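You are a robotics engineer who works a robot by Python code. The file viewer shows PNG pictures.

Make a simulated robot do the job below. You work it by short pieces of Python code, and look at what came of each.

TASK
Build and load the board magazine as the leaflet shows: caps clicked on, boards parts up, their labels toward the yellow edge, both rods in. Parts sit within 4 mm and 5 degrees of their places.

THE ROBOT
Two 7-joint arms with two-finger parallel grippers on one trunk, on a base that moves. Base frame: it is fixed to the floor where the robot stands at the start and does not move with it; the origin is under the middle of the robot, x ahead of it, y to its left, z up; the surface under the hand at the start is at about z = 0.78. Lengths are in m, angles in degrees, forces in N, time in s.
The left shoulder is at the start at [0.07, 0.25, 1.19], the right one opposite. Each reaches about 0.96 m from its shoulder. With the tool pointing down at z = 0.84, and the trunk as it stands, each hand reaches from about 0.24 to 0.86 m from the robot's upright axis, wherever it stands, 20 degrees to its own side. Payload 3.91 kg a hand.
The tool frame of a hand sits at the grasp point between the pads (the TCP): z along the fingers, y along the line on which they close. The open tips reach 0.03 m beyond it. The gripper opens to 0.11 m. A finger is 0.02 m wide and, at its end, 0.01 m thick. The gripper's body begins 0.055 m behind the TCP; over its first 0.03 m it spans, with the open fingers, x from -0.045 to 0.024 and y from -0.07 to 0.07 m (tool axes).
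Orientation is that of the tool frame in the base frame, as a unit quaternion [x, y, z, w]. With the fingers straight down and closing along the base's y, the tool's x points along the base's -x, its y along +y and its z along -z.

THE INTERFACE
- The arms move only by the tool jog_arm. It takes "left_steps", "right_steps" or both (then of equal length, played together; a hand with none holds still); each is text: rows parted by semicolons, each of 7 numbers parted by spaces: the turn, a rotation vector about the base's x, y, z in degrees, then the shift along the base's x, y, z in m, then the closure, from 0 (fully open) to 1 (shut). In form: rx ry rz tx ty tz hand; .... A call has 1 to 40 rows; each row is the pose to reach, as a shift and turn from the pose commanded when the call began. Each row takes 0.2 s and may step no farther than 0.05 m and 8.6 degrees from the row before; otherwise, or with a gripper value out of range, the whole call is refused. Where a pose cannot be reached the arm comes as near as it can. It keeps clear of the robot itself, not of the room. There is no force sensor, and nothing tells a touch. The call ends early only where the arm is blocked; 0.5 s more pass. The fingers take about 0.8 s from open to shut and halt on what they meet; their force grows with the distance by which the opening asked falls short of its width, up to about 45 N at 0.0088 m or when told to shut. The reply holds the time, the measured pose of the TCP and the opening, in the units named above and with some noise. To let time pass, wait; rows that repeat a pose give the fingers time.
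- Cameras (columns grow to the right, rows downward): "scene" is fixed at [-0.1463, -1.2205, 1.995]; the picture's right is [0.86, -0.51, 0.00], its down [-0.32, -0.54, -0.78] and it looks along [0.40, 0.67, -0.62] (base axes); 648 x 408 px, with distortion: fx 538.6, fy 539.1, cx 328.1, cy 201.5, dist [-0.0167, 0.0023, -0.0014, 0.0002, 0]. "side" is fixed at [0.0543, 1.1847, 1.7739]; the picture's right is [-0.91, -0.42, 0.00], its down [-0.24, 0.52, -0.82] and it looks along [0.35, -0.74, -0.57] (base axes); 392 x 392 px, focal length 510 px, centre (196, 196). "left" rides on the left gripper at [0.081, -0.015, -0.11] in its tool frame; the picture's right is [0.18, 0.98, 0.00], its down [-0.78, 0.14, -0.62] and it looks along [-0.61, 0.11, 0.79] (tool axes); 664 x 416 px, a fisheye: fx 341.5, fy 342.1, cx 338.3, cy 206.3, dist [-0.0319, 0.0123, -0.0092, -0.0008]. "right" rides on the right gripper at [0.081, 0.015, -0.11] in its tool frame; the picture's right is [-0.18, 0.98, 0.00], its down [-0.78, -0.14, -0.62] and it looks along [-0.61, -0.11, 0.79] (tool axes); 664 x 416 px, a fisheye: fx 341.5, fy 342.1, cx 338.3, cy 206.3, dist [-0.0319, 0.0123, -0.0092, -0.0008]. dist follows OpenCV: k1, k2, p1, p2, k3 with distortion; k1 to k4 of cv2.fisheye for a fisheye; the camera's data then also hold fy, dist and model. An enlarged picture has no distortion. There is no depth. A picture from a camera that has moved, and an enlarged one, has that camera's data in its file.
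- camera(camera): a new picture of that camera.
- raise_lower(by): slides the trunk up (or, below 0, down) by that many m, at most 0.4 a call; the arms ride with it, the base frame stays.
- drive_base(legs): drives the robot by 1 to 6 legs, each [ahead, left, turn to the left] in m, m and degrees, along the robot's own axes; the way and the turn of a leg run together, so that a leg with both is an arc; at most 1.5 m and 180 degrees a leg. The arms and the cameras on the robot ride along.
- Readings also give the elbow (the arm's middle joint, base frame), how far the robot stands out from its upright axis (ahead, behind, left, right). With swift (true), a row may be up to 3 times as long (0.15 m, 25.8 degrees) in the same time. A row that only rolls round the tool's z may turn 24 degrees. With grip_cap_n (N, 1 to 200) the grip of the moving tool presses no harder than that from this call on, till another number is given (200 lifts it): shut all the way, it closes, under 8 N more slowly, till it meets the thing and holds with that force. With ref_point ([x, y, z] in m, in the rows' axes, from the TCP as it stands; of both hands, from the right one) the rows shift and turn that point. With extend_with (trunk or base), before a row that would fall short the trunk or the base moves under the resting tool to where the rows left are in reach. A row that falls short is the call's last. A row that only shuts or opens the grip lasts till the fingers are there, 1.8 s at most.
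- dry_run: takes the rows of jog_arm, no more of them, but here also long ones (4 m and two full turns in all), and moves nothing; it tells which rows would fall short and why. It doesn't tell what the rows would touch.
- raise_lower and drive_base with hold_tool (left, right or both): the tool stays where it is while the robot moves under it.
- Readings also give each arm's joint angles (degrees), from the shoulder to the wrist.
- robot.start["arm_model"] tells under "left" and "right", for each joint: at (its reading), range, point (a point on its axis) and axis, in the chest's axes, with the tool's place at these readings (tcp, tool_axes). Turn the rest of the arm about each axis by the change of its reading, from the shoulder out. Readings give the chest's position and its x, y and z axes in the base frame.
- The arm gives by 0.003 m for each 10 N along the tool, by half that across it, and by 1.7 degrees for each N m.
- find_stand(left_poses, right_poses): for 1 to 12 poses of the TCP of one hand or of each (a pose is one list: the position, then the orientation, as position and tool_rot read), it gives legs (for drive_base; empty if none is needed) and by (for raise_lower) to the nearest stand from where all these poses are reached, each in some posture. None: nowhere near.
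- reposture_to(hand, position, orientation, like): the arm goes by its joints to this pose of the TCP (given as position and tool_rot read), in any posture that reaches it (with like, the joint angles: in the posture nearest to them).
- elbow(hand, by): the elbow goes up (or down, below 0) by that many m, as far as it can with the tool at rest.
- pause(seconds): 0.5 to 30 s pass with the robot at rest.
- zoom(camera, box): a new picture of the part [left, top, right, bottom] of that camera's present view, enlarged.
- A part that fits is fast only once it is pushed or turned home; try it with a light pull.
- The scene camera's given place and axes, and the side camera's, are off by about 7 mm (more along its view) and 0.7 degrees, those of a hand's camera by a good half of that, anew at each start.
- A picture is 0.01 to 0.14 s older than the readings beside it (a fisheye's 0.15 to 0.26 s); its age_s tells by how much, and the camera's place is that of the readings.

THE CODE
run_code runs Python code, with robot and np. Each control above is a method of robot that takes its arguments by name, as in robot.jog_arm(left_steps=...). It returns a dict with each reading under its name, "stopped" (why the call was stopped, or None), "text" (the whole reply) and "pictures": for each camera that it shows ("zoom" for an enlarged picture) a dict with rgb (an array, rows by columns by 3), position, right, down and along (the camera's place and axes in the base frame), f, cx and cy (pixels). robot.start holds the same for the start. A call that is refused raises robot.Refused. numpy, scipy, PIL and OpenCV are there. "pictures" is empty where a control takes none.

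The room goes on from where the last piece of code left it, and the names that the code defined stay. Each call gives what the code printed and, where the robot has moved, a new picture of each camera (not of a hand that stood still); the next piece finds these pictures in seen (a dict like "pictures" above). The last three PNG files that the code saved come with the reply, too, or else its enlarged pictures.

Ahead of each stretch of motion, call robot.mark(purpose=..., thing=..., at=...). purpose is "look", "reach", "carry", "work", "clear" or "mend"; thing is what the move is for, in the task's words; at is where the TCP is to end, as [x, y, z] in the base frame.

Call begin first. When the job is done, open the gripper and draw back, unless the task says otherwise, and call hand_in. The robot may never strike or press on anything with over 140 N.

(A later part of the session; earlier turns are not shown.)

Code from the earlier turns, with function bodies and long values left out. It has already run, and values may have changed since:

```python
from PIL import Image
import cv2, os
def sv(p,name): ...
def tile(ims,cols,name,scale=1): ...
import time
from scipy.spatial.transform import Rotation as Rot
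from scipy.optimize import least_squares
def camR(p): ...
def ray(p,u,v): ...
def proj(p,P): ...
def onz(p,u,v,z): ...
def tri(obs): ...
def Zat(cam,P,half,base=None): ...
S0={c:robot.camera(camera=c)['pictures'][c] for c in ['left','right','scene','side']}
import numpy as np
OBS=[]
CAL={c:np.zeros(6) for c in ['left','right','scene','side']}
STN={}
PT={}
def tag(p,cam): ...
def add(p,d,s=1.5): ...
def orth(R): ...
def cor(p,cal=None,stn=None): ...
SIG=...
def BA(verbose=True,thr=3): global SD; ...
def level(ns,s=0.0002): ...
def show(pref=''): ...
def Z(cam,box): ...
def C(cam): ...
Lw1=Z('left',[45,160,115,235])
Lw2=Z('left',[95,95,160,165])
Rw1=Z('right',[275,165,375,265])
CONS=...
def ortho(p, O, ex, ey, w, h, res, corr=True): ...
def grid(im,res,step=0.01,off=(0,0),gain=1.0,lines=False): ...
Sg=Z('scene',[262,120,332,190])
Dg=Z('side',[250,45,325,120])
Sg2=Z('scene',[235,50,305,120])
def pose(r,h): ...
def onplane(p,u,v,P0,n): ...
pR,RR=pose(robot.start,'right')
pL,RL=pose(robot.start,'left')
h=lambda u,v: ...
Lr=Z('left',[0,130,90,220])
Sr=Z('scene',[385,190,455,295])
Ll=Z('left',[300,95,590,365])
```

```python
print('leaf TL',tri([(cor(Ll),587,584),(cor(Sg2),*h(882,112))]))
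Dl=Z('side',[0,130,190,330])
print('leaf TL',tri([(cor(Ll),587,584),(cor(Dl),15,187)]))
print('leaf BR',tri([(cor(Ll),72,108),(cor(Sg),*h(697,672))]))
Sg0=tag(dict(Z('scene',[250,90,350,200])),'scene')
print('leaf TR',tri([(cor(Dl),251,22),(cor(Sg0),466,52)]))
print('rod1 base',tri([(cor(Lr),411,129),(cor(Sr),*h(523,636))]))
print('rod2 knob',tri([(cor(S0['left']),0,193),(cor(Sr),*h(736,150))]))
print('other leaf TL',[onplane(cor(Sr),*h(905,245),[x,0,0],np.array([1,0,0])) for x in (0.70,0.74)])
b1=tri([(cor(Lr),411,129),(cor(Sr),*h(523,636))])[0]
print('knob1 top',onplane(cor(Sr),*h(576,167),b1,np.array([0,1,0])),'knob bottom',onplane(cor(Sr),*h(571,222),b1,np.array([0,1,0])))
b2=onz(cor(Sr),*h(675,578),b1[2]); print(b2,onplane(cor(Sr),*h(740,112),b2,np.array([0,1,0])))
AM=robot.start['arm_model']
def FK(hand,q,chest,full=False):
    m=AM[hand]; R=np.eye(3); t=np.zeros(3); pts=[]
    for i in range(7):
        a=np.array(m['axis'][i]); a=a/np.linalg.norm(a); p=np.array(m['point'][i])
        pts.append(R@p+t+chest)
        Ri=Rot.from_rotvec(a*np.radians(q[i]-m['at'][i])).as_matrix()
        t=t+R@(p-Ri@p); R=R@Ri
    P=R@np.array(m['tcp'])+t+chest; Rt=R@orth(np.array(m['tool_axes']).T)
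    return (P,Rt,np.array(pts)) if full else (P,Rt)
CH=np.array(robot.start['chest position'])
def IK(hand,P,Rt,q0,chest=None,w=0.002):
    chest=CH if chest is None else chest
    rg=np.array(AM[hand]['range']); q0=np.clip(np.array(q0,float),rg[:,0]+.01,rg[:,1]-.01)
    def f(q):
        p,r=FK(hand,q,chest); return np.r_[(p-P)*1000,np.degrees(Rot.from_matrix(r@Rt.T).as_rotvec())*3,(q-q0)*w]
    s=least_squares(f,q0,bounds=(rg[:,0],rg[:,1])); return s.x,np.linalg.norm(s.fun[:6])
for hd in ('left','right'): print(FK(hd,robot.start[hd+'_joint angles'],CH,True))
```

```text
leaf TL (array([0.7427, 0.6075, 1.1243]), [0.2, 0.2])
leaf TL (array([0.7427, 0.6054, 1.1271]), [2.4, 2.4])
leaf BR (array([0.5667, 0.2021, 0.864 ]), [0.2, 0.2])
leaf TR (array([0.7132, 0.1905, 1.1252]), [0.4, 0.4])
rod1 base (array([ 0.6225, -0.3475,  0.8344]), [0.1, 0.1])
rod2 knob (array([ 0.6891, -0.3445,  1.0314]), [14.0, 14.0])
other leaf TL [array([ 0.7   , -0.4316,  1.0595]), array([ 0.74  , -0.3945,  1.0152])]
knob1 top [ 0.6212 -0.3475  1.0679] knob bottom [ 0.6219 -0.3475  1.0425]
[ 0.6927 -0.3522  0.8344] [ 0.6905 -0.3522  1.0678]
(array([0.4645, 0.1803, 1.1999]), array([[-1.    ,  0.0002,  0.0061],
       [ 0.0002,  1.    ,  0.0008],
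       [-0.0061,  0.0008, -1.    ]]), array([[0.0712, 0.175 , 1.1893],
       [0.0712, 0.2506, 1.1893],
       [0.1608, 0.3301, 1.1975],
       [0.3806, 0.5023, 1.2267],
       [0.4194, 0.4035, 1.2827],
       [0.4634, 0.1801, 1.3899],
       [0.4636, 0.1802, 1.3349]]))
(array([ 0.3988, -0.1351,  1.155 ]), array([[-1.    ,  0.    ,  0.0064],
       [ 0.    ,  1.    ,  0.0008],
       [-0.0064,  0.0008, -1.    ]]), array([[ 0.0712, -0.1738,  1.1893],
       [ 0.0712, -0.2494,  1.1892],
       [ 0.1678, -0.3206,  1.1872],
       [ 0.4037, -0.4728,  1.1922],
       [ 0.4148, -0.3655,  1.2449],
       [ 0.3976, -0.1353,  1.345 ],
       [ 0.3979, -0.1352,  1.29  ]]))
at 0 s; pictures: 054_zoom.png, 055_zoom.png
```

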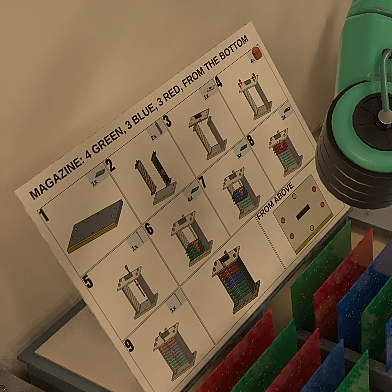

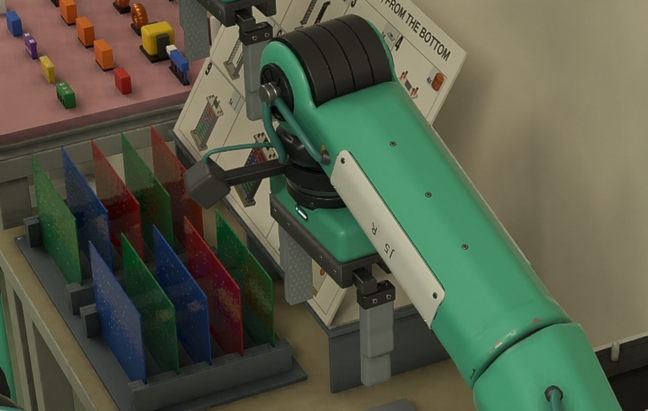

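```python
src2='''
def Rz(a): return Rot.from_euler('z',a,degrees=True).as_matrix()
def Ry(a): return Rot.from_euler('y',a,degrees=True).as_matrix()
def Rx(a): return Rot.from_euler('x',a,degrees=True).as_matrix()
RD=np.diag([-1.,1,-1])
def down(yaw): return Rz(yaw)@RD
def clo(w): return float(np.clip(1-w/0.11,0,1))
def rv(R): return np.degrees(Rot.from_matrix(R).as_rotvec())
def W(p,R=None,w=None,v=0.2,av=36,T=0): return dict(p=None if p is None else np.array(p,float),R=R,g=None if w is None else clo(w),v=v,av=av,T=T)
def plan(hand,wps,smooth=0.5,start=None):
    p,R,g=start or CMD[hand]; dt=0.02; Ps=[p];Qs=[Rot.from_matrix(R).as_quat()];Gs=[g]
    for w in wps:
        p2=p if w['p'] is None else w['p']; R2=R if w['R'] is None else w['R']; g2=g if w['g'] is None else w['g']
        r=Rot.from_matrix(R2@R.T).as_rotvec()
        T=max(np.linalg.norm(p2-p)/w['v'],np.degrees(np.linalg.norm(r))/w['av'],w['T'],dt); n=int(np.ceil(T/dt))
        for k in range(1,n+1):
            Ps.append(p+(p2-p)*k/n); q=(Rot.from_rotvec(r*k/n)*Rot.from_matrix(R)).as_quat()
            Qs.append(q if q@Qs[-1]>0 else -q); Gs.append(g+(g2-g)*k/n)
        p,R,g=p2,R2,g2
    A=np.c_[np.array(Ps),np.array(Qs),np.array(Gs)]
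    m=max(1,int(smooth/dt))
    A=np.r_[np.repeat(A[:1],m-1,0),A,np.repeat(A[-1:],m-1,0)]
    cs=np.r_[np.zeros((1,8)),np.cumsum(A,0)]; A=(cs[m:]-cs[:-m])/m
    n=max(1,int(np.ceil((len(A)-1)*dt/0.2-1e-6)))
    idx=np.linspace(0,len(A)-1,n+1)[1:]
    B=np.stack([np.interp(idx,np.arange(len(A)),A[:,j]) for j in range(8)],1)
    return [(b[:3],Rot.from_quat(b[3:7]).as_matrix(),float(np.clip(b[7],0,1))) for b in B]
def rows(hand,L):
    p0,R0,_=CMD[hand]
    return ';'.join(' '.join('%.5f'%x for x in np.r_[rv(R@R0.T),p-p0,g]) for p,R,g in L)
def pad(L,n): return L+[L[-1]]*(n-len(L))
def mk(left=None,right=None):
    d={k:v for k,v in (('left',left),('right',right)) if v}
    n=max(len(v) for v in d.values()); return {k:pad(v,n) for k,v in d.items()},n
def dry(left=None,right=None):
    d,n=mk(left,right); st=int(np.ceil(n/40))
    d={k:v[::-1][::st][::-1] for k,v in d.items()}
    r=robot.dry_run(**{k+'_steps':rows(k,v) for k,v in d.items()}); print(n,'rows:',r['text']); return r
LOG=[]
def go(left=None,right=None,quiet=False,**kw):
    global LAST
    d,n=mk(left,right); nc=int(np.ceil(n/40)); sz=int(np.ceil(n/nc))
    for i in range(0,n,sz):
        r=robot.jog_arm(**{k+'_steps':rows(k,v[i:i+sz]) for k,v in d.items()},**kw); LAST=r
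        bad=r['stopped'] or 'short' in r['text']
        if bad: print('STOPPED',r['text']); raise RuntimeError('stopped')
        for k,v in d.items(): CMD[k]=v[i:i+sz][-1]
    for k in d:
        p,R=pose(r,k); LOG.append((k,CMD[k],p,R,r))
        if not quiet: print(k,'t',r['time_s'],'at',p,'err mm',np.round((p-CMD[k][0])*1000,1),'deg',np.round(rv(R@CMD[k][1].T),2),'w',r[k+'_grip_width'],'q',r[k+'_joint angles'])
    return r
'''
exec(src2)
CMD={'left':(pL.copy(),RD.copy(),0.),'right':(pR.copy(),RD.copy(),0.)}
def wallframe(n):
    u=PT[n+'_pB']-PT[n+'_pF']; u[2]=0; u/=np.linalg.norm(u); v=np.cross([0,0,1],u); O=(PT[n+'_pB']+PT[n+'_pF'])/2
    return O,u,v,np.degrees(np.arctan2(u[1],u[0]))
O,u,v,yw=wallframe('w1'); print(O,yw)
pre=O+v*0.006; pre[2]=1.10
Rr=plan('right',[W(pre,down(yw),0.056)])
RLw=Rz(-45)@Ry(-25)@RD; print(RLw)
Ll_=plan('left',[W([0.41,0.32,1.10],RLw,0.11)])
dry(Ll_,Rr)
# predicted left view
Mrot={hd:pose(robot.start,hd)[1].T@orth(camR(S0[hd])) for hd in('left','right')}
Mpos={'left':np.array([0.081,-0.015,-0.11]),'right':np.array([0.081,0.015,-0.11])}
def predcam(hd,p,R):
    q=dict(S0[hd]); q.pop('_R',None); q['position']=p+R@Mpos[hd]; q['right'],q['down'],q['along']=(R@Mrot[hd]).T; return q
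q=predcam('left',np.array([0.41,0.32,1.10]),RLw); print(q['position'])
for n in ['b_pinFR','b_pinBR','b_pinFL','b_pinBL']: print(n,proj(q,PT[n]),proj(q,PT[n]+[0,0,0.26]))
print(IK('left',np.array([0.41,0.32,1.10]),RLw,robot.start['left_joint angles']))
```

```text
[ 0.6689 -0.1676  1.0472] -3.7145469494395793
[[-0.6409  0.7071  0.2988]
 [ 0.6409  0.7071 -0.2988]
 [-0.4226  0.     -0.9063]]
10 rows: every row is in reach
[0.3146 0.3942 1.1655]
b_pinFR [[209.9702 119.9504]] [[165.2515 265.7287]]
b_pinBR [[233.7923 137.9238]] [[198.0138 278.8105]]
b_pinFL [[288.4117  76.282 ]] [[248.8602 254.144 ]]
b_pinBL [[312.9364 101.2822]] [[286.8538 271.4682]]
(array([  38.3091,   80.6586,  -18.066 ,  137.1313,  -83.0473,   84.6937,
       -172.    ]), np.float64(0.00251296568430689))
at 0 s; pictures: scene, side
```

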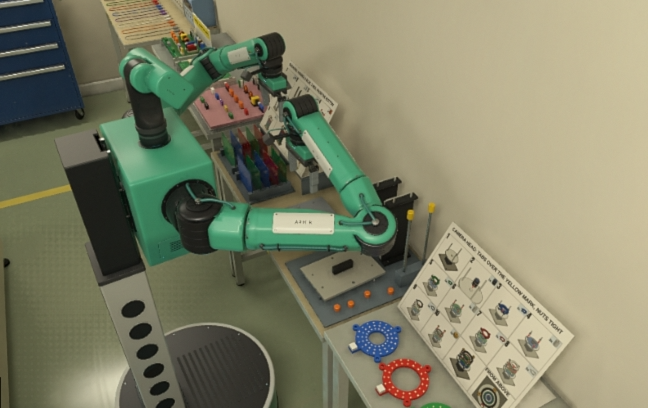

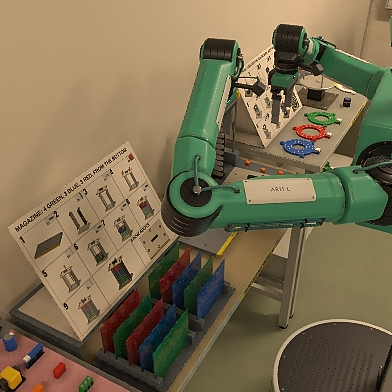

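```python
for P_,ya,pi in [([0.45,0.33,1.08],-30,35),([0.45,0.32,1.06],-25,40),([0.46,0.31,1.07],-20,40),([0.44,0.30,1.07],-25,40)]:
    R_=Rz(ya)@Ry(-pi)@RD; q=predcam('left',np.array(P_),R_); print(P_,ya,pi,q['position'])
    print([np.round(proj(q,PT[n]+[0,0,z])[0]).tolist() for z in (0,0.26) for n in ['b_pinFR','b_pinBR','b_pinFL','b_pinBL']])
    qq,e=IK('left',np.array(P_),R_,robot.start['left_joint angles']); print(qq.round(),e,FK('left',qq,CH,True)[2][[3,5]])
```

```text
[0.45, 0.33, 1.08] -30 35 [0.3304 0.3817 1.1236]
[[141.0, 48.0], [164.0, 69.0], [231.0, 10.0], [253.0, 39.0], [78.0, 211.0], [112.0, 224.0], [161.0, 212.0], [201.0, 230.0]]
[  83.   89.  -74.  137.  -95.   64. -158.] 0.00021725577861576647 [[0.101  0.6501 1.1914]
 [0.3556 0.3845 1.2356]]
[0.45, 0.32, 1.06] -25 40 [0.3233 0.3625 1.0922]
[[124.0, 26.0], [147.0, 47.0], [222.0, -10.0], [244.0, 21.0], [59.0, 204.0], [93.0, 215.0], [148.0, 215.0], [189.0, 228.0]]
[  80.   89.  -77.  141. -108.   57. -147.] 0.00022731648813545128 [[0.0958 0.6504 1.1898]
 [0.3393 0.3716 1.2056]]
[0.46, 0.31, 1.07] -20 40 [0.3301 0.3413 1.1022]
[[111.0, 4.0], [133.0, 27.0], [218.0, -32.0], [237.0, 2.0], [36.0, 186.0], [71.0, 199.0], [132.0, 195.0], [173.0, 212.0]]
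[  80.   85.  -74.  141. -111.   63. -138.] 0.00020916507075505037 [[0.1242 0.6476 1.1856]
 [0.3452 0.3518 1.2156]]
[0.44, 0.3, 1.07] -25 40 [0.3133 0.3425 1.1022]
[[139.0, 20.0], [162.0, 42.0], [243.0, -15.0], [263.0, 17.0], [73.0, 198.0], [108.0, 210.0], [173.0, 207.0], [212.0, 221.0]]
[  81.   87.  -75.  144. -108.   60. -143.] 0.00022371561183222766 [[0.1103 0.6493 1.1884]
 [0.3293 0.3516 1.2156]]
at 0 s; pictures: none, as the robot has not moved
```

```python
RLw=Rz(-30)@Ry(-30)@RD
Ll_=plan('left',[W([0.455,0.33,1.09],RLw,0.02,av=30)])
robot.mark(purpose='reach',thing='side wall',at=pre.tolist())
r=go(Ll_,Rr); print(r['text'])
for hd in('left','right'):
    p=C(hd); P_,R_=pose(r,hd); print(hd,(p['position']-P_)@R_, rv((R_.T@orth(camR(p)))@Mrot[hd].T), p['age_s'])
    if hd in r['pictures']: print(r['pictures'][hd]['position'],p['position'])
```

```text
left t 3.5 at [0.4523 0.3295 1.0903] err mm [-2.7 -0.5  0.3] deg [0.11 0.11 0.16] w 0.0197 q [81.0, 85.2, -68.0, 135.7, -92.3, 71.7, -157.9]
right t 3.5 at [ 0.6685 -0.1625  1.0991] err mm [-0.8 -0.9 -0.9] deg [-0.11  0.12  0.05] w 0.0561 q [95.5, 30.6, -83.6, 81.8, -86.6, 99.8, -124.6]
time_s: 3.5
left_position: [0.4523, 0.3295, 1.0903]
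left_tool_rot: [0.249, 0.934, -0.066, 0.249]
left_grip_width: 0.0197
left_joint angles: [81.0, 85.2, -68.0, 135.7, -92.3, 71.7, -157.9]
left_elbow: [0.1219, 0.646, 1.1917]
right_position: [0.6685, -0.1625, 1.0991]
right_tool_rot: [0.032, 0.999, -0.001, -0.001]
right_grip_width: 0.0561
right_joint angles: [95.5, 30.6, -83.6, 81.8, -86.6, 99.8, -124.6]
right_elbow: [0.4225, -0.4363, 1.2291]
left joints allow a turn about the tool's z of: [10.0, -330.0]
right joints allow a turn about the tool's z of: [300.0, -40.0]
trunk travel left (down, up): [-0.625, 0.315]
robot x, y, heading: [0.0033, -0.0017, 0.0]
stands out: [0.723, 0.29, 0.723, 0.513]
chest position: [0.0044, 0.0011, 1.1901]
chest axes: [[1.0, 0.0, -0.0034], [0.0, 1.0, -0.0008], [0.0034, 0.0008, 1.0]]
left [ 0.08   -0.013  -0.1093] [-0.0086  0.0149 -0.1857] 0.201
right [ 0.083   0.0151 -0.112 ] [-0.0827  0.2221  0.1244] 0.181
at 4 s; pictures: scene, right, left, side
```

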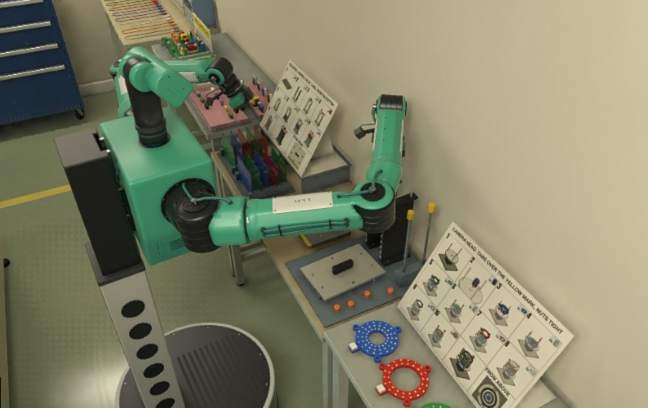

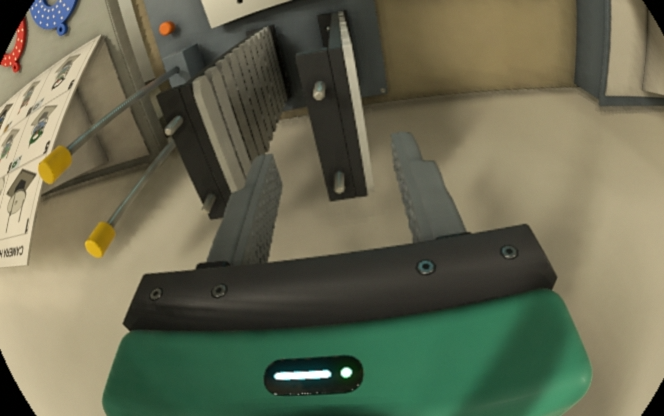

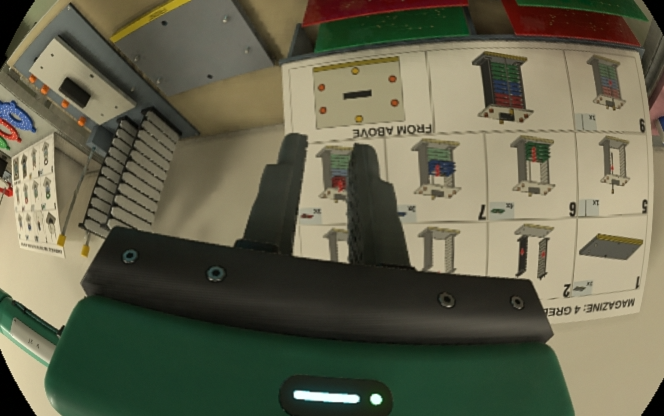

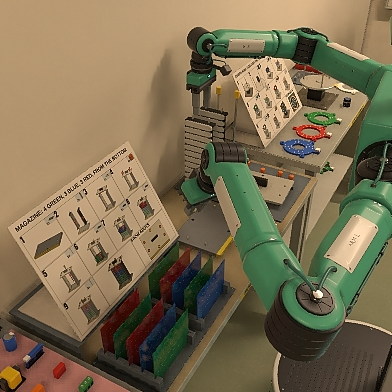

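```python
src3='''
def zoomP(cam,P,half=None,base=None):
    base=base or C(cam); H,Wd=base['rgb'].shape[:2]
    half=half or (40 if cam in('left','right') else 30)
    u,v=proj(cor(base),P)[0]
    if not(0<=u<Wd and 0<=v<H): return None
    hw=half; hh=half
    l=np.clip(u-hw,0,Wd-2*hw); t=np.clip(v-hh,0,H-2*hh)
    return Z(cam,[l,t,l+2*hw,t+2*hh])
SHEET={}
def sheet(items,name='a.png',mm=16,T=200,cols=5,gain=None):
    # items: list of (cam,name[,P]); each tile shows mm millimetres round the predicted point
    bases={}; tiles=[]; meta=[]
    for it in items:
        cam,n=it[:2]; P=np.array(it[2] if len(it)>2 else PT[n],float)
        if cam not in bases: bases[cam]=C(cam)
        try: p=zoomP(cam,P,base=bases[cam])
        except Exception as e: p=None
        if p is None: print('out of view',cam,n); continue
        q=cor(p); u,v=proj(q,P)[0]; dep=(P-q['position'])@q['along']
        s=(mm/1000*q['f']/dep)/T
        M=np.array([[s,0,u-s*(T-1)/2],[0,s,v-s*(T-1)/2]])
        im=cv2.warpAffine(p['rgb'],M,(T,T),flags=cv2.INTER_CUBIC|cv2.WARP_INVERSE_MAP)
        g=gain or min(3.0,220/max(1,np.percentile(im,99))); im=np.clip(im*g,0,255).astype(np.uint8).copy()
        c=(T-1)//2
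        for a,b in ((4,12),(-12,-4)):
            cv2.line(im,(c+a,c),(c+b,c),(255,0,255),1); cv2.line(im,(c,c+a),(c,c+b),(255,0,255),1)
        cv2.putText(im,cam[:2]+':'+n,(3,12),0,0.42,(0,255,255),1); cv2.rectangle(im,(0,0),(T-1,T-1),(0,0,0),1)
        tiles.append(im); meta.append((n,p,M,s))
    tile(tiles,cols,name); SHEET[name]=(meta,T,cols)
def pick(name,uvs,smin=1.0,sp=2.0,ret=False):
    meta,T,cols=SHEET[name]; out=[]
    for x,y in uvs:
        n,p,M,s=meta[int(y//T)*cols+int(x//T)]
        u,v=M@[x%T,y%T,1]
        out.append((n,p,float(u),float(v),max(smin,sp*s)))
    if ret: return out
    OBS.extend(out)
'''
exec(src3)
sheet([('right',n) for n in ['w1_pF','w1_pB','w1_tFR','w1_tFL','w1_tBR','w1_tBL','w1_fFR','w1_fFL','w2_pF','w2_pB','w2_tFR','w2_tFL','cap4','t_c3','t_h3']],'a.png',mm=20)
sheet([('left',n) for n in ['b_pinFR','b_pinBR','b_pinFL','b_pinBL','b_holeB','b_holeF','b_cBL','b_cBR','b_cFR','t_c2','t_c4','t_h2','t_h4','t_rL','w1_fFL','w1_fBL','w1_pF','w1_pB','s_tFL','t_c1']],'b.png',mm=24)
sheet([('side',n) for n in ['b_pinFL','b_pinBL','b_cBL','b_cFL','b_holeB','w1_pF','w1_pB','w2_pF','cap1','cap2','cap3','t_c1','t_c2','t_h1','t_h2','s_tFL','s_kFR','s_kFL','t_rR','t_rL']],'c.png',mm=30)
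```

```text
out of view side s_kFL
at 4 s; pictures: a.png, b.png, c.png
```

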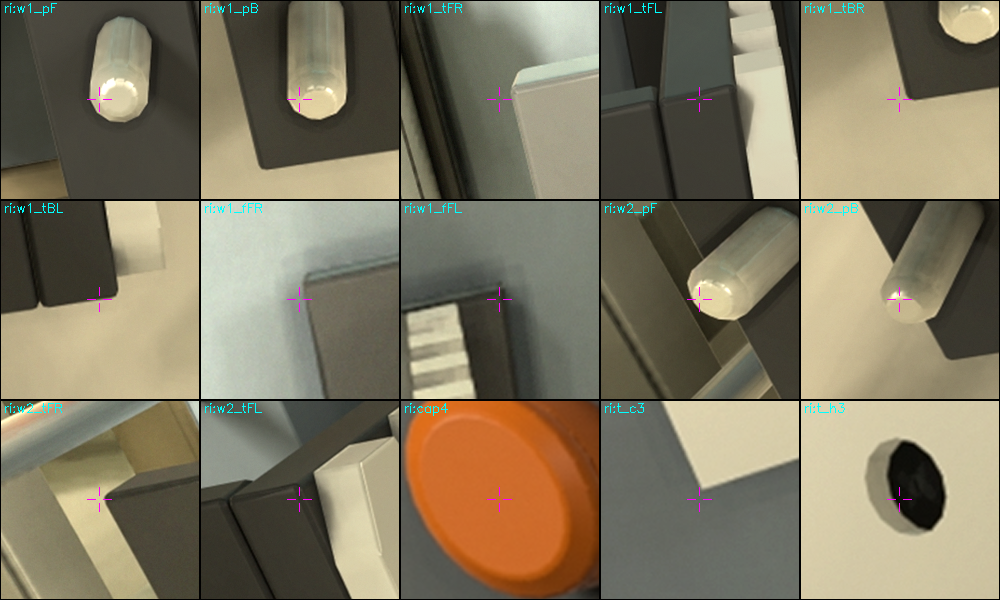

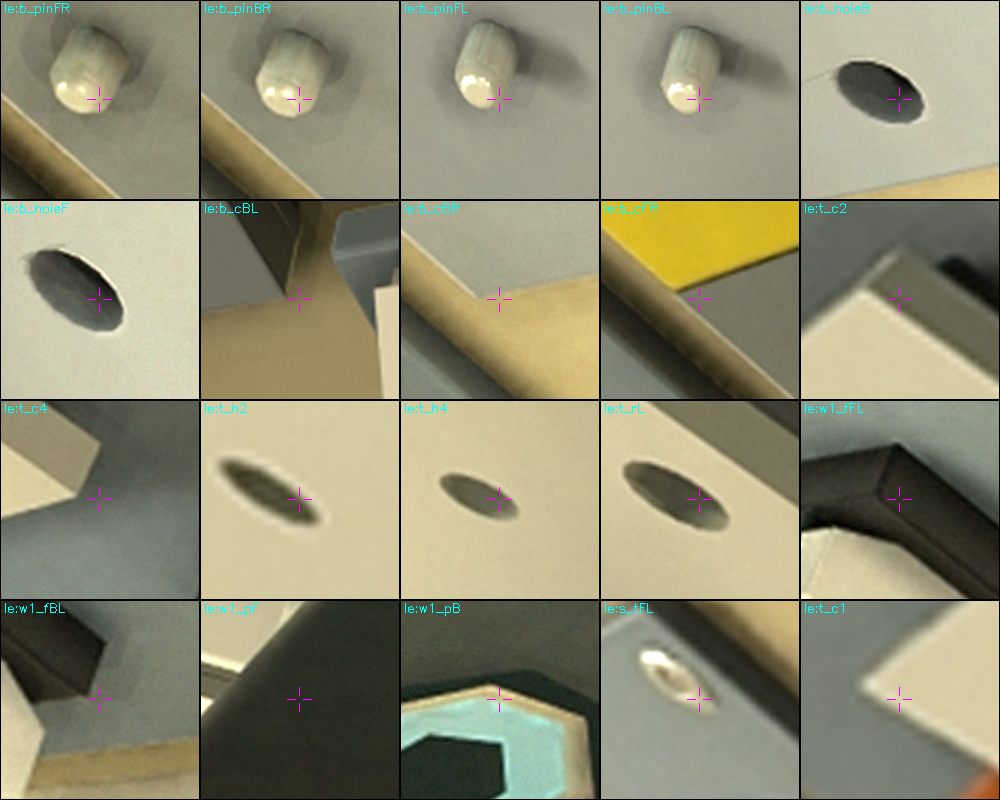

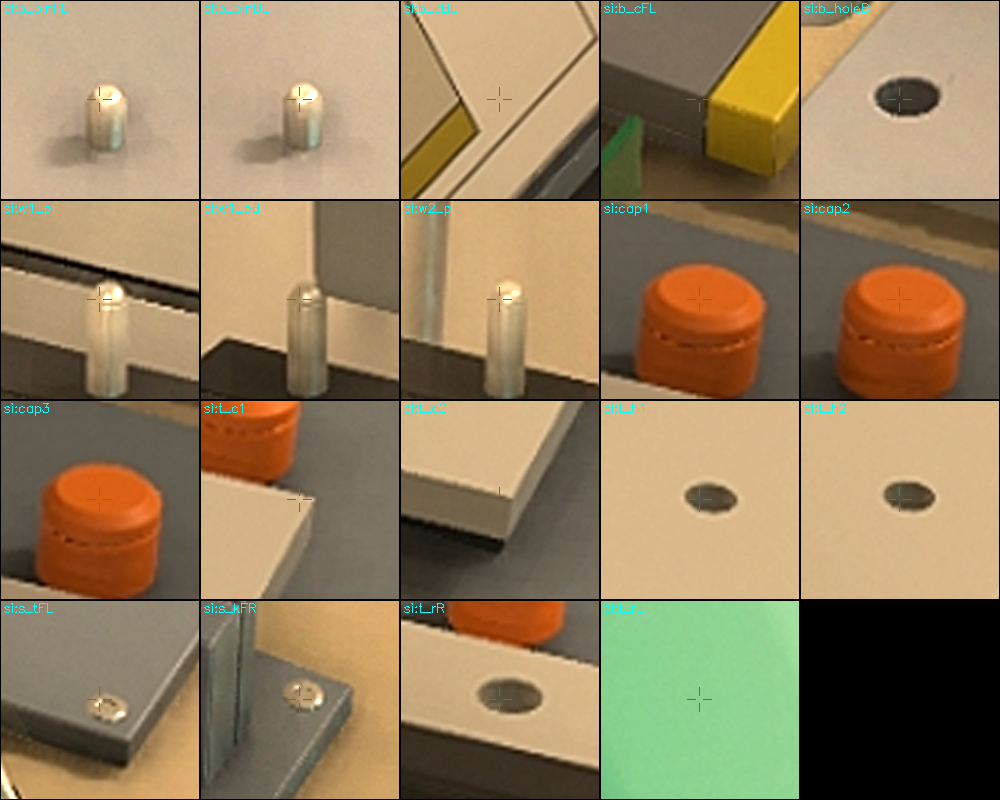

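```python
pick('a.png',[(118,99),(318,101),(513,92),(736,88),(908,98),(117,295),(305,283),(713,300),(903,300),(106,497),(490,499),(702,489),(905,487)])
pick('b.png',[(79,93),(281,95),(482,91),(683,96),(880,92),(76,290),(287,294),(478,297),(680,291),(866,287),(78,496),(270,492),(479,496),(676,496),(878,490),(88,696),(678,679),(862,685)])
pick('c.png',[(106,92),(302,90),(706,96),(907,96),(107,290),(307,290),(507,288),(703,290),(903,290),(101,490),(314,497),(513,497),(711,498),(909,496),(106,708),(304,695),(510,695)],smin=0.7)
src4='''
def mnom(sg):
    al=np.array([-0.6049,sg*0.110,0.7887]); al/=np.linalg.norm(al); ri=np.array([sg*0.110,0.6049,0]); ri/=np.linalg.norm(ri)
    return np.stack([ri,np.cross(al,ri),al],1)
Mrot={'left':mnom(1),'right':mnom(-1)}
Mpos={'left':np.array([0.081,-0.0147,-0.11]),'right':np.array([0.081,0.0147,-0.11])}
def toolfrom(p):
    R=orth(camR(p))@Mrot[p['cam']].T; return np.array(p['position'])-R@Mpos[p['cam']],R
def setpose(p,P,R):
    p.pop('_R',None); p['position']=P+R@Mpos[p['cam']]; p['right'],p['down'],p['along']=(R@Mrot[p['cam']]).T; p['tool']=(P,R)
def fuse(L):
    return np.mean([a for a,b in L],0),orth(np.mean([b for a,b in L],0))
def tag(p,cam):
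    p['cam']=cam
    if cam in('left','right'):
        p['raw']=toolfrom(p); k=(cam,NST[cam])
        if k not in FUSED: FUSED[k]=fuse([p['raw'],READ[cam]]); RAW[k]=(p['raw'],READ[cam],CMD[cam])
        setpose(p,*FUSED[k]); p['stn']=k
    else: p['stn']=(cam,0)
    return p
def toolpose(hand,k=None):
    # best estimate of the true tool pose at a stop
    k=k or (hand,NST[hand])
    if k not in FUSED: C(hand)
    P,R=FUSED[k]; e=STN.get(k,np.zeros(6)); Rc=R@Mrot[hand]; pc=P+R@Mpos[hand]+Rc@e[:3]
    R2=Rc@Rot.from_rotvec(e[3:]).as_matrix()@Mrot[hand].T
    return pc-R2@Mpos[hand],R2
_go=go
def go(left=None,right=None,**kw):
    try: r=_go(left,right,**kw)
    finally:
        for hd,L in (('left',left),('right',right)):
            if L: NST[hd]+=1; READ[hd]=pose(LAST,hd)
    return r
'''
exec(src4)
NST={'left':1,'right':1}; FUSED={}; RAW={}; READ={hd:pose(r,hd) for hd in('left','right')}
allp={id(o[1]):o[1] for o in OBS}
for p in list(S0.values())+[Lr,Ll,Lw1,Lw2,Rw1,Sr,Sg,Sg2,Dg]: allp[id(p)]=p
for p in allp.values():
    cam=p['cam']
    if cam in('left','right'):
        raw=toolfrom(p); p['raw']=raw
        n=0 if np.linalg.norm(raw[0]-pose(robot.start,cam)[0])<0.01 else 1
        rd=pose(robot.start,cam) if n==0 else READ[cam]
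        FUSED[(cam,n)]=fuse([raw,rd]); RAW[(cam,n)]=(raw,rd,CMD[cam] if n else (rd[0],RD,0)); setpose(p,*FUSED[(cam,n)]); p['stn']=(cam,n)
    else: p['stn']=(cam,0)
def rawrep():
    for k,(a,b,c) in RAW.items(): print(k,'cam-cmd',np.round((a[0]-c[0])*1000,1),np.round(rv(a[1]@c[1].T),2),' read-cmd',np.round((b[0]-c[0])*1000,1),np.round(rv(b[1]@c[1].T),2))
rawrep()
STN.clear(); SST=(0.0006,np.radians(0.08))
BA(); show('w1_p'); show('b_')
def T2B(hand,P): 
    p,R=toolpose(hand); return p+R@np.array(P,float)
it=[]
for hd,w in (('right',0.0561),('left',0.0197)):
    it+=[(hd,'f%+d%+d'%(sx,sy),T2B(hd,[sx*0.01,sy*w/2,0.03])) for sy in(-1,1) for sx in (1,)]
    it+=[(hd,'s%d'%i,T2B(hd,[0.023,y,-0.0625])) for i,y in enumerate((-0.046,-0.0255,0.0255,0.046))]
sheet(it,'a.png',mm=24,T=300,cols=4)
```

```text
('left', 0) cam-cmd [ 0.5  1.5 -0.8] [-0.04  0.01 -0.02]  read-cmd [0. 0. 0.] [0.   0.11 0.11]
('right', 0) cam-cmd [-0.4  0.1  1.2] [-0.13  0.01  0.07]  read-cmd [0. 0. 0.] [-0.11  0.11  0.  ]
('right', 1) cam-cmd [-2.9 -0.3  0.9] [-0.04  0.23 -0.01]  read-cmd [-0.8 -0.9 -0.9] [-0.11  0.12  0.05]
('left', 1) cam-cmd [-0.8  0.3  0.4] [0.02 0.06 0.18]  read-cmd [-2.7 -0.5  0.3] [0.11 0.11 0.16]
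cost 130.6 dof 304
left [ 2.01 -1.03  4.11] [-0.152  0.257 -0.063] sd [1.5  1.52 1.36] [0.093 0.106 0.101]
right [-0.39 -0.42 -3.66] [0.093 0.46  0.3  ] sd [1.59 1.42 1.41] [0.102 0.105 0.117]
scene [-3.4  -2.61 -6.24] [ 0.419 -0.299 -0.085] sd [3.62 3.06 3.89] [0.087 0.113 0.108]
side [2.74 3.17 5.26] [ 0.003 -0.154 -0.419] sd [2.88 2.69 3.27] [0.089 0.104 0.088]
w1_pB [ 0.6984 -0.1679  1.0467] [1.4 1.6 1.5]
w1_pBb [ 0.6986 -0.1678  1.0303] [1.5 1.7 1.5]
w1_pF [ 0.6388 -0.1641  1.0467] [1.4 1.6 1.5]
w1_pFb [ 0.6391 -0.1641  1.0303] [1.4 1.7 1.5]
b_cBL [0.6184 0.1459 0.7943] [1.4 1.5 1.7]
b_cBR [ 0.6074 -0.0728  0.7944] [1.4 1.7 1.7]
b_cFL [0.4688 0.1532 0.7943] [1.4 1.5 1.7]
b_cFR [ 0.4582 -0.0654  0.7943] [1.3 1.6 1.7]
b_holeB [0.5996 0.0367 0.7943] [1.4 1.6 1.7]
b_holeF [0.477  0.0427 0.7944] [1.3 1.5 1.7]
b_pinBL [0.5727 0.1278 0.8027] [1.4 1.5 1.7]
b_pinBR [ 0.5633 -0.051   0.8026] [1.4 1.6 1.7]
b_pinFL [0.5131 0.1309 0.8026] [1.3 1.5 1.7]
b_pinFR [ 0.504  -0.048   0.8025] [1.3 1.6 1.7]
at 4 s; pictures: a.png
```

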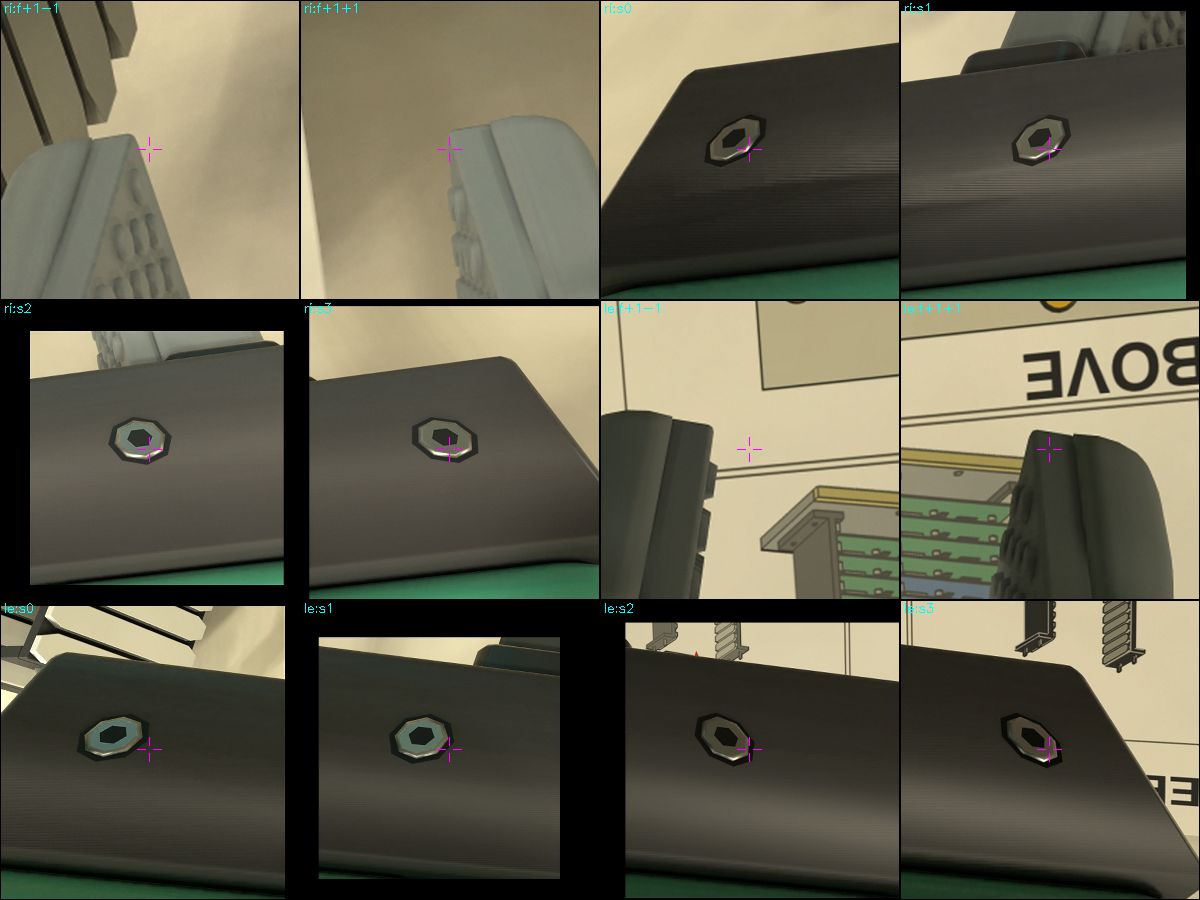

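```python
src5='''
def stnpose(k,e):
    hand=k[0]; P,R=FUSED[k]; Rc=R@Mrot[hand]; pc=P+R@Mpos[hand]+Rc@e[:3]
    R2=Rc@Rot.from_rotvec(e[3:]).as_matrix()@Mrot[hand].T
    return pc-R2@Mpos[hand],R2
def BA(verbose=True,thr=3):
    global SD
    names=sorted({o[0] for o in OBS})
    for n in names:
        if n not in PT:
            ob=[(cor(o[1]),o[2],o[3]) for o in OBS if o[0]==n]
            PT[n]=tri(ob)[0] if len({o[1]['stn'] for o in OBS if o[0]==n})>1 else onz(*ob[0],0.8)
    cams=list(CAL); stns=sorted({o[1]['stn'] for o in OBS if o[1]['cam'] in('left','right')}|{o[5] for o in OBS if len(o)>5})
    ni={n:i for i,n in enumerate(names)}; si={s:i for i,s in enumerate(stns)}
    x0=np.concatenate([CAL[c] for c in cams]+[STN.get(s,np.zeros(6)) for s in stns]+[PT[n] for n in names])
    nc=24+6*len(stns); N=len(x0)
    groups={}
    for o in OBS: groups.setdefault((id(o[1]),o[5] if len(o)>5 else None),[]).append(o)
    G=[]
    for (_,fr),g in groups.items():
        p=g[0][1]; idx=np.array([ni[o[0]] for o in g]); ci=6*cams.index(p['cam'])
        cols=list(range(ci,ci+6))
        if p['stn'] in si: cols+=list(range(24+6*si[p['stn']],30+6*si[p['stn']]))
        if fr is not None and fr!=p['stn']: cols+=list(range(24+6*si[fr],30+6*si[fr]))
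        G.append((p,idx,np.array([[o[2],o[3]] for o in g]),np.array([o[4] for o in g]),fr,cols,ci))
    def gres(x,g,dX=0):
        p,idx,uv,s,fr,cols,ci=g
        st=x[24+6*si[p['stn']]:30+6*si[p['stn']]] if p['stn'] in si else np.zeros(6)
        X=x[nc:].reshape(-1,3)[idx]+dX
        if fr is not None:
            P,R=stnpose(fr,x[24+6*si[fr]:30+6*si[fr]]); X=X@R.T+P
        return ((proj(cor(p,x[ci:ci+6],st),X)-uv)/s[:,None])
    def cres(x):
        X=x[nc:].reshape(-1,3); P={n:X[i] for n,i in ni.items()}
        return np.concatenate([np.ravel(k(P)) for k in CONS])
    sig=np.concatenate([np.repeat(SIG[c],3) for c in cams]+[np.repeat(SST,3) for s in stns])
    x=x0.copy(); eps=1e-6
    for it in range(8):
        H=np.zeros((N,N)); b=np.zeros(N); cost=0; nr=0
        for g in G:
            e=gres(x,g); m=len(e); J=np.zeros((m,2,N))
            for c in g[5]:
                x2=x.copy(); x2[c]+=eps; J[:,:,c]=(gres(x2,g)-e)/eps
            for a in range(3):
                d=np.zeros(3); d[a]=eps; J[np.arange(m),:,nc+3*g[1]+a]=(gres(x,g,d)-e)/eps
            w=1/np.sqrt(1+(e**2).sum(1)/4) if it else np.ones(m)
            cols=np.unique(np.r_[g[5],(nc+3*g[1][:,None]+np.arange(3)).ravel()]).astype(int)
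            Jw=(J[:,:,cols]*np.sqrt(w)[:,None,None]).reshape(2*m,-1); ew=(e*np.sqrt(w)[:,None]).ravel()
            H[np.ix_(cols,cols)]+=Jw.T@Jw; b[cols]+=Jw.T@ew; cost+=ew@ew; nr+=2*m
        e=cres(x)
        if it in(0,2):
            Jc=np.zeros((len(e),N))
            for c in range(nc,N):
                x2=x.copy(); x2[c]+=eps; Jc[:,c]=(cres(x2)-e)/eps
        H+=Jc.T@Jc; b+=Jc.T@e; cost+=e@e; nr+=len(e)
        H[np.arange(nc),np.arange(nc)]+=1/sig**2; b[:nc]+=x[:nc]/sig**2; cost+=((x[:nc]/sig)**2).sum()
        H[np.arange(nc,N),np.arange(nc,N)]+=1/0.2**2
        dx=-np.linalg.solve(H,b); x+=dx
        if it>2 and np.abs(dx).max()<2e-6: break
    global COV,NI
    COV=np.linalg.inv(H); sd=np.sqrt(np.diag(COV)); NI={n:nc+3*i for n,i in ni.items()}
    for i,c in enumerate(cams): CAL[c]=x[6*i:6*i+6].copy()
    for s,i in si.items(): STN[s]=x[24+6*i:30+6*i].copy()
    SD={n:sd[nc+3*i:nc+3*i+3] for n,i in ni.items()}
    for n,i in ni.items(): PT[n]=x[nc+3*i:nc+3*i+3].copy()
    if verbose:
        print('cost',round(cost,1),'dof',nr+nc-N)
        for i,c in enumerate(cams): print(c,np.round(CAL[c][:3]*1000,2),np.round(np.degrees(CAL[c][3:]),3),'sd',np.round(sd[6*i:6*i+3]*1000,2),np.round(np.degrees(sd[6*i+3:6*i+6]),3))
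        for g in G:
            e=gres(x,g)
            for j in np.where(np.linalg.norm(e,axis=1)>thr)[0]: print('  big',names[g[1][j]],g[0]['stn'],np.round(e[j],1))
def addT(obs,fr):
    for o in obs: OBS.append(tuple(o)+(fr,))
def ren(obs,names): return [(n,)+tuple(o[1:]) for n,o in zip(names,obs)]
'''
exec(src5)
ys=(-0.046,-0.0255,0.0255,0.046)
for i,y in enumerate(ys): PT['T_s%d'%i]=np.array([0.023,y,-0.0625])
PT['T_fa-']=np.array([0.01,-0.028,0.03]);PT['T_fa+']=np.array([0.01,0.028,0.03]);PT['T_fb-']=np.array([0.01,-0.01,0.03]);PT['T_fb+']=np.array([0.01,0.01,0.03])
addT(ren(pick('a.png',[(134,134),(448,130),(735,139),(1041,139),(139,438),(444,438)],ret=True),['T_fa-','T_fa+','T_s0','T_s1','T_s2','T_s3']),('right',1))
addT(ren(pick('a.png',[(713,425),(1031,430),(113,735),(421,736),(725,737),(1032,738)],ret=True),['T_fb-','T_fb+','T_s0','T_s1','T_s2','T_s3']),('left',1))
addT([('T_s%d'%i,Sg,*h(*uv),0.7) for i,uv in enumerate([(716,502),(672,458),(570,353),(529,311)])],('right',0))
addT([('T_s%d'%i,Sg2,*h(*uv),0.7) for i,uv in enumerate([(673,509),(637,477),(556,402),(521,372)])],('left',0))
addT([('T_s%d'%i,Dg,*h(*uv),0.7) for i,uv in enumerate([(495,356),(474,385),(419,452),(396,481)])],('right',0))
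def symc(P):
    s=[P['T_s%d'%i] for i in range(4)]; r=[]
    for a in s[1:]: r+=[(a[0]-s[0][0])/5e-5,(a[2]-s[0][2])/5e-5]
    r+=[(s[0][1]+s[3][1])/5e-5,(s[1][1]+s[2][1])/5e-5]
    a,b,c,d=P['T_fa-'],P['T_fa+'],P['T_fb-'],P['T_fb+']
    r+=[(a[1]+b[1])/2e-4,(c[1]+d[1])/2e-4,((b[1]-a[1])-(d[1]-c[1])-0.036)/3e-4]
    for k in (b,c,d): r+=[(k[0]-a[0])/1e-4,(k[2]-a[2])/1e-4]
    r+=[(a[0]-0.01)/0.001,(a[2]-0.03)/0.001]
    return r
CONS.append(symc)
t0=time.time(); BA(); print(time.time()-t0); show('T_'); show('w1_p'); print(toolpose('right'))
```

```text
cost 135.4 dof 347
left [4.33 0.34 4.13] [-0.158  0.205 -0.059] sd [0.22 0.81 1.  ] [0.082 0.073 0.067]
right [ 0.13  0.64 -4.19] [0.078 0.514 0.34 ] sd [0.23 0.81 1.01] [0.085 0.079 0.07 ]
scene [-5.98 -4.58 -7.34] [ 0.408 -0.21  -0.085] sd [2.24 1.8  2.67] [0.059 0.075 0.064]
side [-0.28  3.03  2.75] [ 0.004 -0.1   -0.409] sd [1.96 1.93 2.26] [0.069 0.071 0.064]
1.486241102218628
T_fa+ [0.0103 0.0287 0.0303] [0.8 0.2 0.9]
T_fa- [ 0.0103 -0.0287  0.0303] [0.8 0.2 0.9]
T_fb+ [0.0103 0.0106 0.0303] [0.8 0.2 0.9]
T_fb- [ 0.0103 -0.0107  0.0303] [0.8 0.2 0.9]
T_s0 [ 0.0238 -0.0459 -0.0635] [0.8 0.2 1. ]
T_s1 [ 0.0238 -0.0252 -0.0635] [0.8 0.1 1. ]
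T_s2 [ 0.0238  0.0252 -0.0635] [0.8 0.1 1. ]
T_s3 [ 0.0238  0.0459 -0.0635] [0.8 0.2 1. ]
w1_pB [ 0.6994 -0.1668  1.0477] [0.9 0.6 1. ]
w1_pBb [ 0.6997 -0.1667  1.0313] [1.  0.7 1.1]
w1_pF [ 0.6398 -0.1631  1.0477] [0.9 0.5 1. ]
w1_pFb [ 0.64   -0.163   1.0313] [1.  0.6 1.1]
(array([ 0.6673, -0.1617,  1.0999]), array([[-0.9979,  0.0647, -0.0035],
       [ 0.0647,  0.9979, -0.001 ],
       [ 0.0034, -0.0013, -1.    ]]))
at 4 s; pictures: none, as the robot has not moved
```

```python
def bias(hand):
    P,R=toolpose(hand); return P-CMD[hand][0], CMD[hand][1].T@R
def want(hand,P,R,b=None):
    b=b or bias(hand); return np.array(P)-b[0], R@b[1].T
O,u,v,yw=wallframe('w1'); print(O,yw,bias('right')[0],rv(bias('right')[1]))
g=O+v*0.0063; g[2]=1.031
Pg,Rg=want('right',g,down(yw))
robot.mark(purpose='reach',thing='side wall',at=g.tolist())
L=plan('right',[W(Pg,Rg,0.048,v=0.08)],smooth=0.4)
L+= [(Pg,Rg,1.0)]
r=go(right=L)
```

```text
[ 0.6696 -0.165   1.0477] -3.6045495535986904 [-0.0019 -0.0002 -0.0001] [ 0.0719  0.1935 -0.0065]
right t 5.7 at [ 0.6706 -0.1596  1.0313] err mm [-1.3 -1.1  0.2] deg [-0.06  0.08 -0.17] w 0.0306 q [90.2, 31.0, -85.6, 83.1, -90.5, 94.3, -124.3]
at 6 s; pictures: scene, right, side
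```

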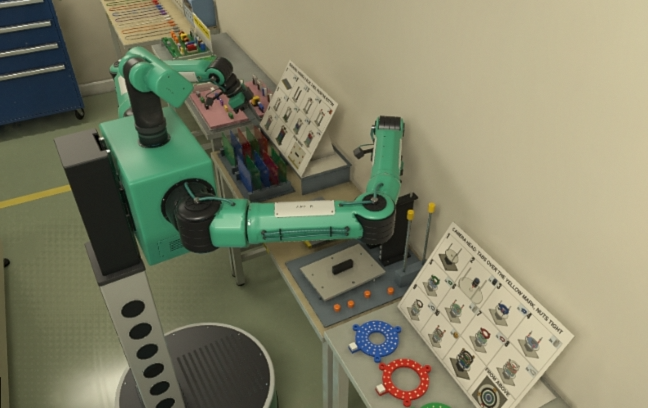

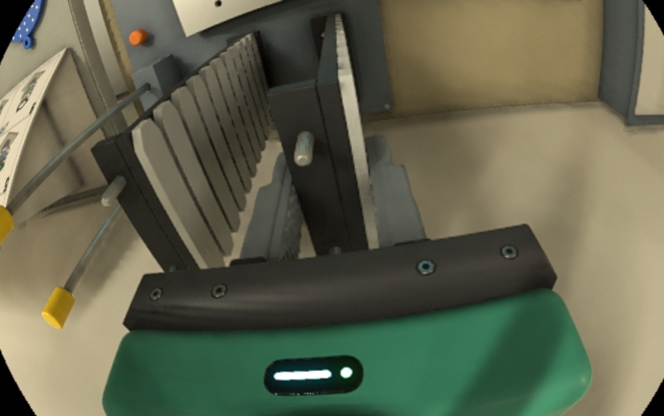

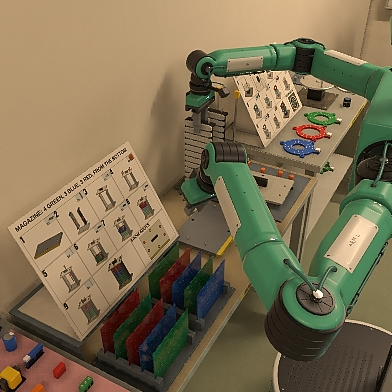

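```python
def baseframe():
    P=np.array([PT[n] for n in ['b_pinFR','b_pinBR','b_pinFL','b_pinBL','b_holeF','b_holeB','b_cFR','b_cBR','b_cFL','b_cBL']])
    M=np.array([[-.03,-.09],[.03,-.09],[-.03,.09],[.03,.09],[-.0615,0],[.0615,0],[-.075,-.11],[.075,-.11],[-.075,.11],[.075,.11]])
    c=P[:,:2].mean(0); Q=P[:,:2]-c
    a=np.arctan2((M[:,0]*Q[:,1]-M[:,1]*Q[:,0]).sum(),(M*Q).sum()); 
    return np.r_[c,P[4:,2].mean()],np.degrees(a)
B0,byaw=baseframe(); print(B0,byaw)
def BP(x,y,z): return B0+Rz(byaw)@np.array([x,y,z])
for n in sorted(PT):
    if n.startswith('b_'): print(n,np.round((PT[n]-B0)@Rz(byaw)*1000,1))
print(PT['w1_fFLb'],PT['w1_tFL'])
C('right')
tgt=BP(0,0.09-0.0063,0.246+0.020)
b_=bias('right'); print(b_[0],rv(b_[1]))
p0=CMD['right'][0]
Pt,Rt_=want('right',tgt,down(byaw-180))
mid=(p0+Pt)/2; mid[2]=p0[2]+0.055
L=plan('right',[W(p0+[0,0,0.045],v=0.08),W(mid,Rz(-89.5)@CMD['right'][1],av=41),W(Pt+[0,0,0.012],Rt_,av=41),W(Pt,v=0.04)])
dry(right=L)
```

```text
[0.5393 0.0413 0.795 ] -2.908415133184764
b_cBL [ 74.8 110.   -0. ]
b_cBR [  74.7 -109.4    0.1]
b_cFL [-75.1 109.7   0. ]
b_cFR [ -74.7 -109.4   -0.1]
b_holeB [61.5 -0.2 -0. ]
b_holeF [-61.4  -0.4   0. ]
b_pinBL [30.1 89.5  8.3]
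b_pinBR [ 29.6 -89.8   8.2]
b_pinFL [-29.7  89.7   8.3]
b_pinFR [-29.8 -89.7   8.2]
[ 0.6216 -0.1359  0.7865] [ 0.6211 -0.1459  1.0314]
[-0.0015 -0.0002  0.    ] [0.0027 0.0579 0.1036]
29 rows: every row is in reach
at 6 s; pictures: scene, side
```

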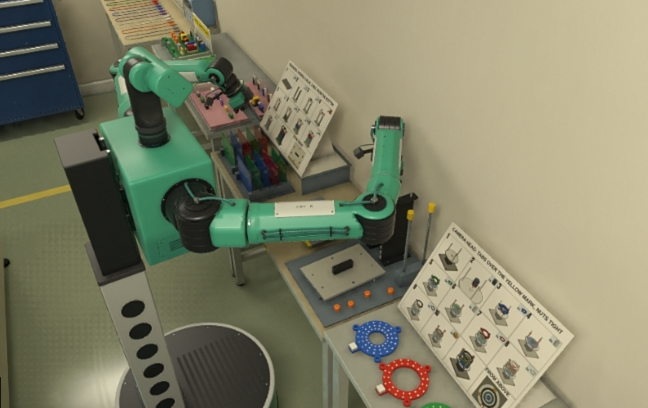

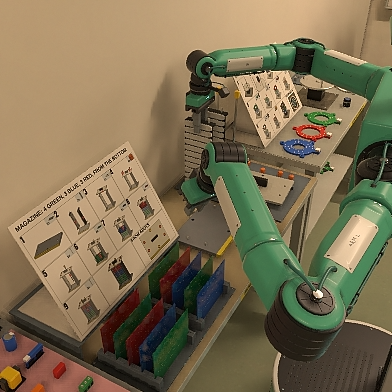

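```python
robot.mark(purpose='carry',thing='side wall',at=tgt.tolist())
r=go(right=L)
def dist(a,b,d,s=0.0001): return lambda P:[(np.linalg.norm(P[a]-P[b])-d)/s]
CONS+=[dist('b_pinFR','b_pinFL',.18),dist('b_pinBR','b_pinBL',.18),dist('b_pinFR','b_pinBR',.06),dist('b_pinFL','b_pinBL',.06),dist('b_pinFR','b_pinBL',np.hypot(.18,.06)),dist('b_pinFL','b_pinBR',np.hypot(.18,.06)),
 dist('t_h1','t_h3',.18),dist('t_h2','t_h4',.18),dist('t_h1','t_h2',.06),dist('t_h3','t_h4',.06),dist('w1_pF','w1_pB',.06),dist('w2_pF','w2_pB',.06)]
# wall model in wall frame (u along pins front->back as it stood, v toward ribs, z from foot bottom)
WM=dict(fFR=(-.05,-.0095,.008),fFL=(-.05,.0265,.008),fBR=(.05,-.0095,.008),fBL=(.05,.0265,.008),fFRb=(-.05,-.0095,0),fFLb=(-.05,.0265,0),fBRb=(.05,-.0095,0),fBLb=(.05,.0265,0),
 pF=(-.03,0,.2625),pB=(.03,0,.2625),tFR=(-.05,-.009,.246),tFL=(-.05,.0155,.246),tBR=(.05,-.009,.246),tBL=(.05,.0155,.246),hF=(-.03,0,.008),hB=(.03,0,.008))
def w2t(m): return np.array([-m[0],m[1]-0.0063,0.246-m[2]])
for k,m in WM.items(): PT['Tw1'+k]=w2t(m)
sheet([('left','Tw1'+k,T2B('right',w2t(WM[k]))) for k in ['fFR','fFRb','fBR','fBRb','fBL','fBLb','hF','hB','tBR','tBL']]+[('side','Tw1'+k,T2B('right',w2t(WM[k]))) for k in ['fBR','fBRb','fBL','hF','hB']]+[('scene','Tw1'+k,T2B('right',w2t(WM[k]))) for k in ['fFL','fBL','fBLb','pF','pB']],'a.png',mm=24)
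sheet([('right','Tw1'+k,T2B('right',w2t(WM[k]))) for k in ['fFR','fFL','pF','tFR','tFL']]+[('right',n) for n in ['b_holeF','b_pinFR','b_pinBR','b_cFR','b_holeB','s_tFL','t_c2','t_h2','t_h1','t_rL','t_c1','cap1','s_kFR','A0r','A1r']],'b.png',mm=24)
```

```text
right t 11.9 at [0.5424 0.1257 1.0617] err mm [-2.6  0.5  0.7] deg [-0.11  0.17 -0.17] w 0.0309 q [97.7, 1.4, -89.5, 83.0, -82.3, 91.5, 84.6]
out of view right b_holeB
at 12 s; pictures: scene, right, side, a.png, b.png
```

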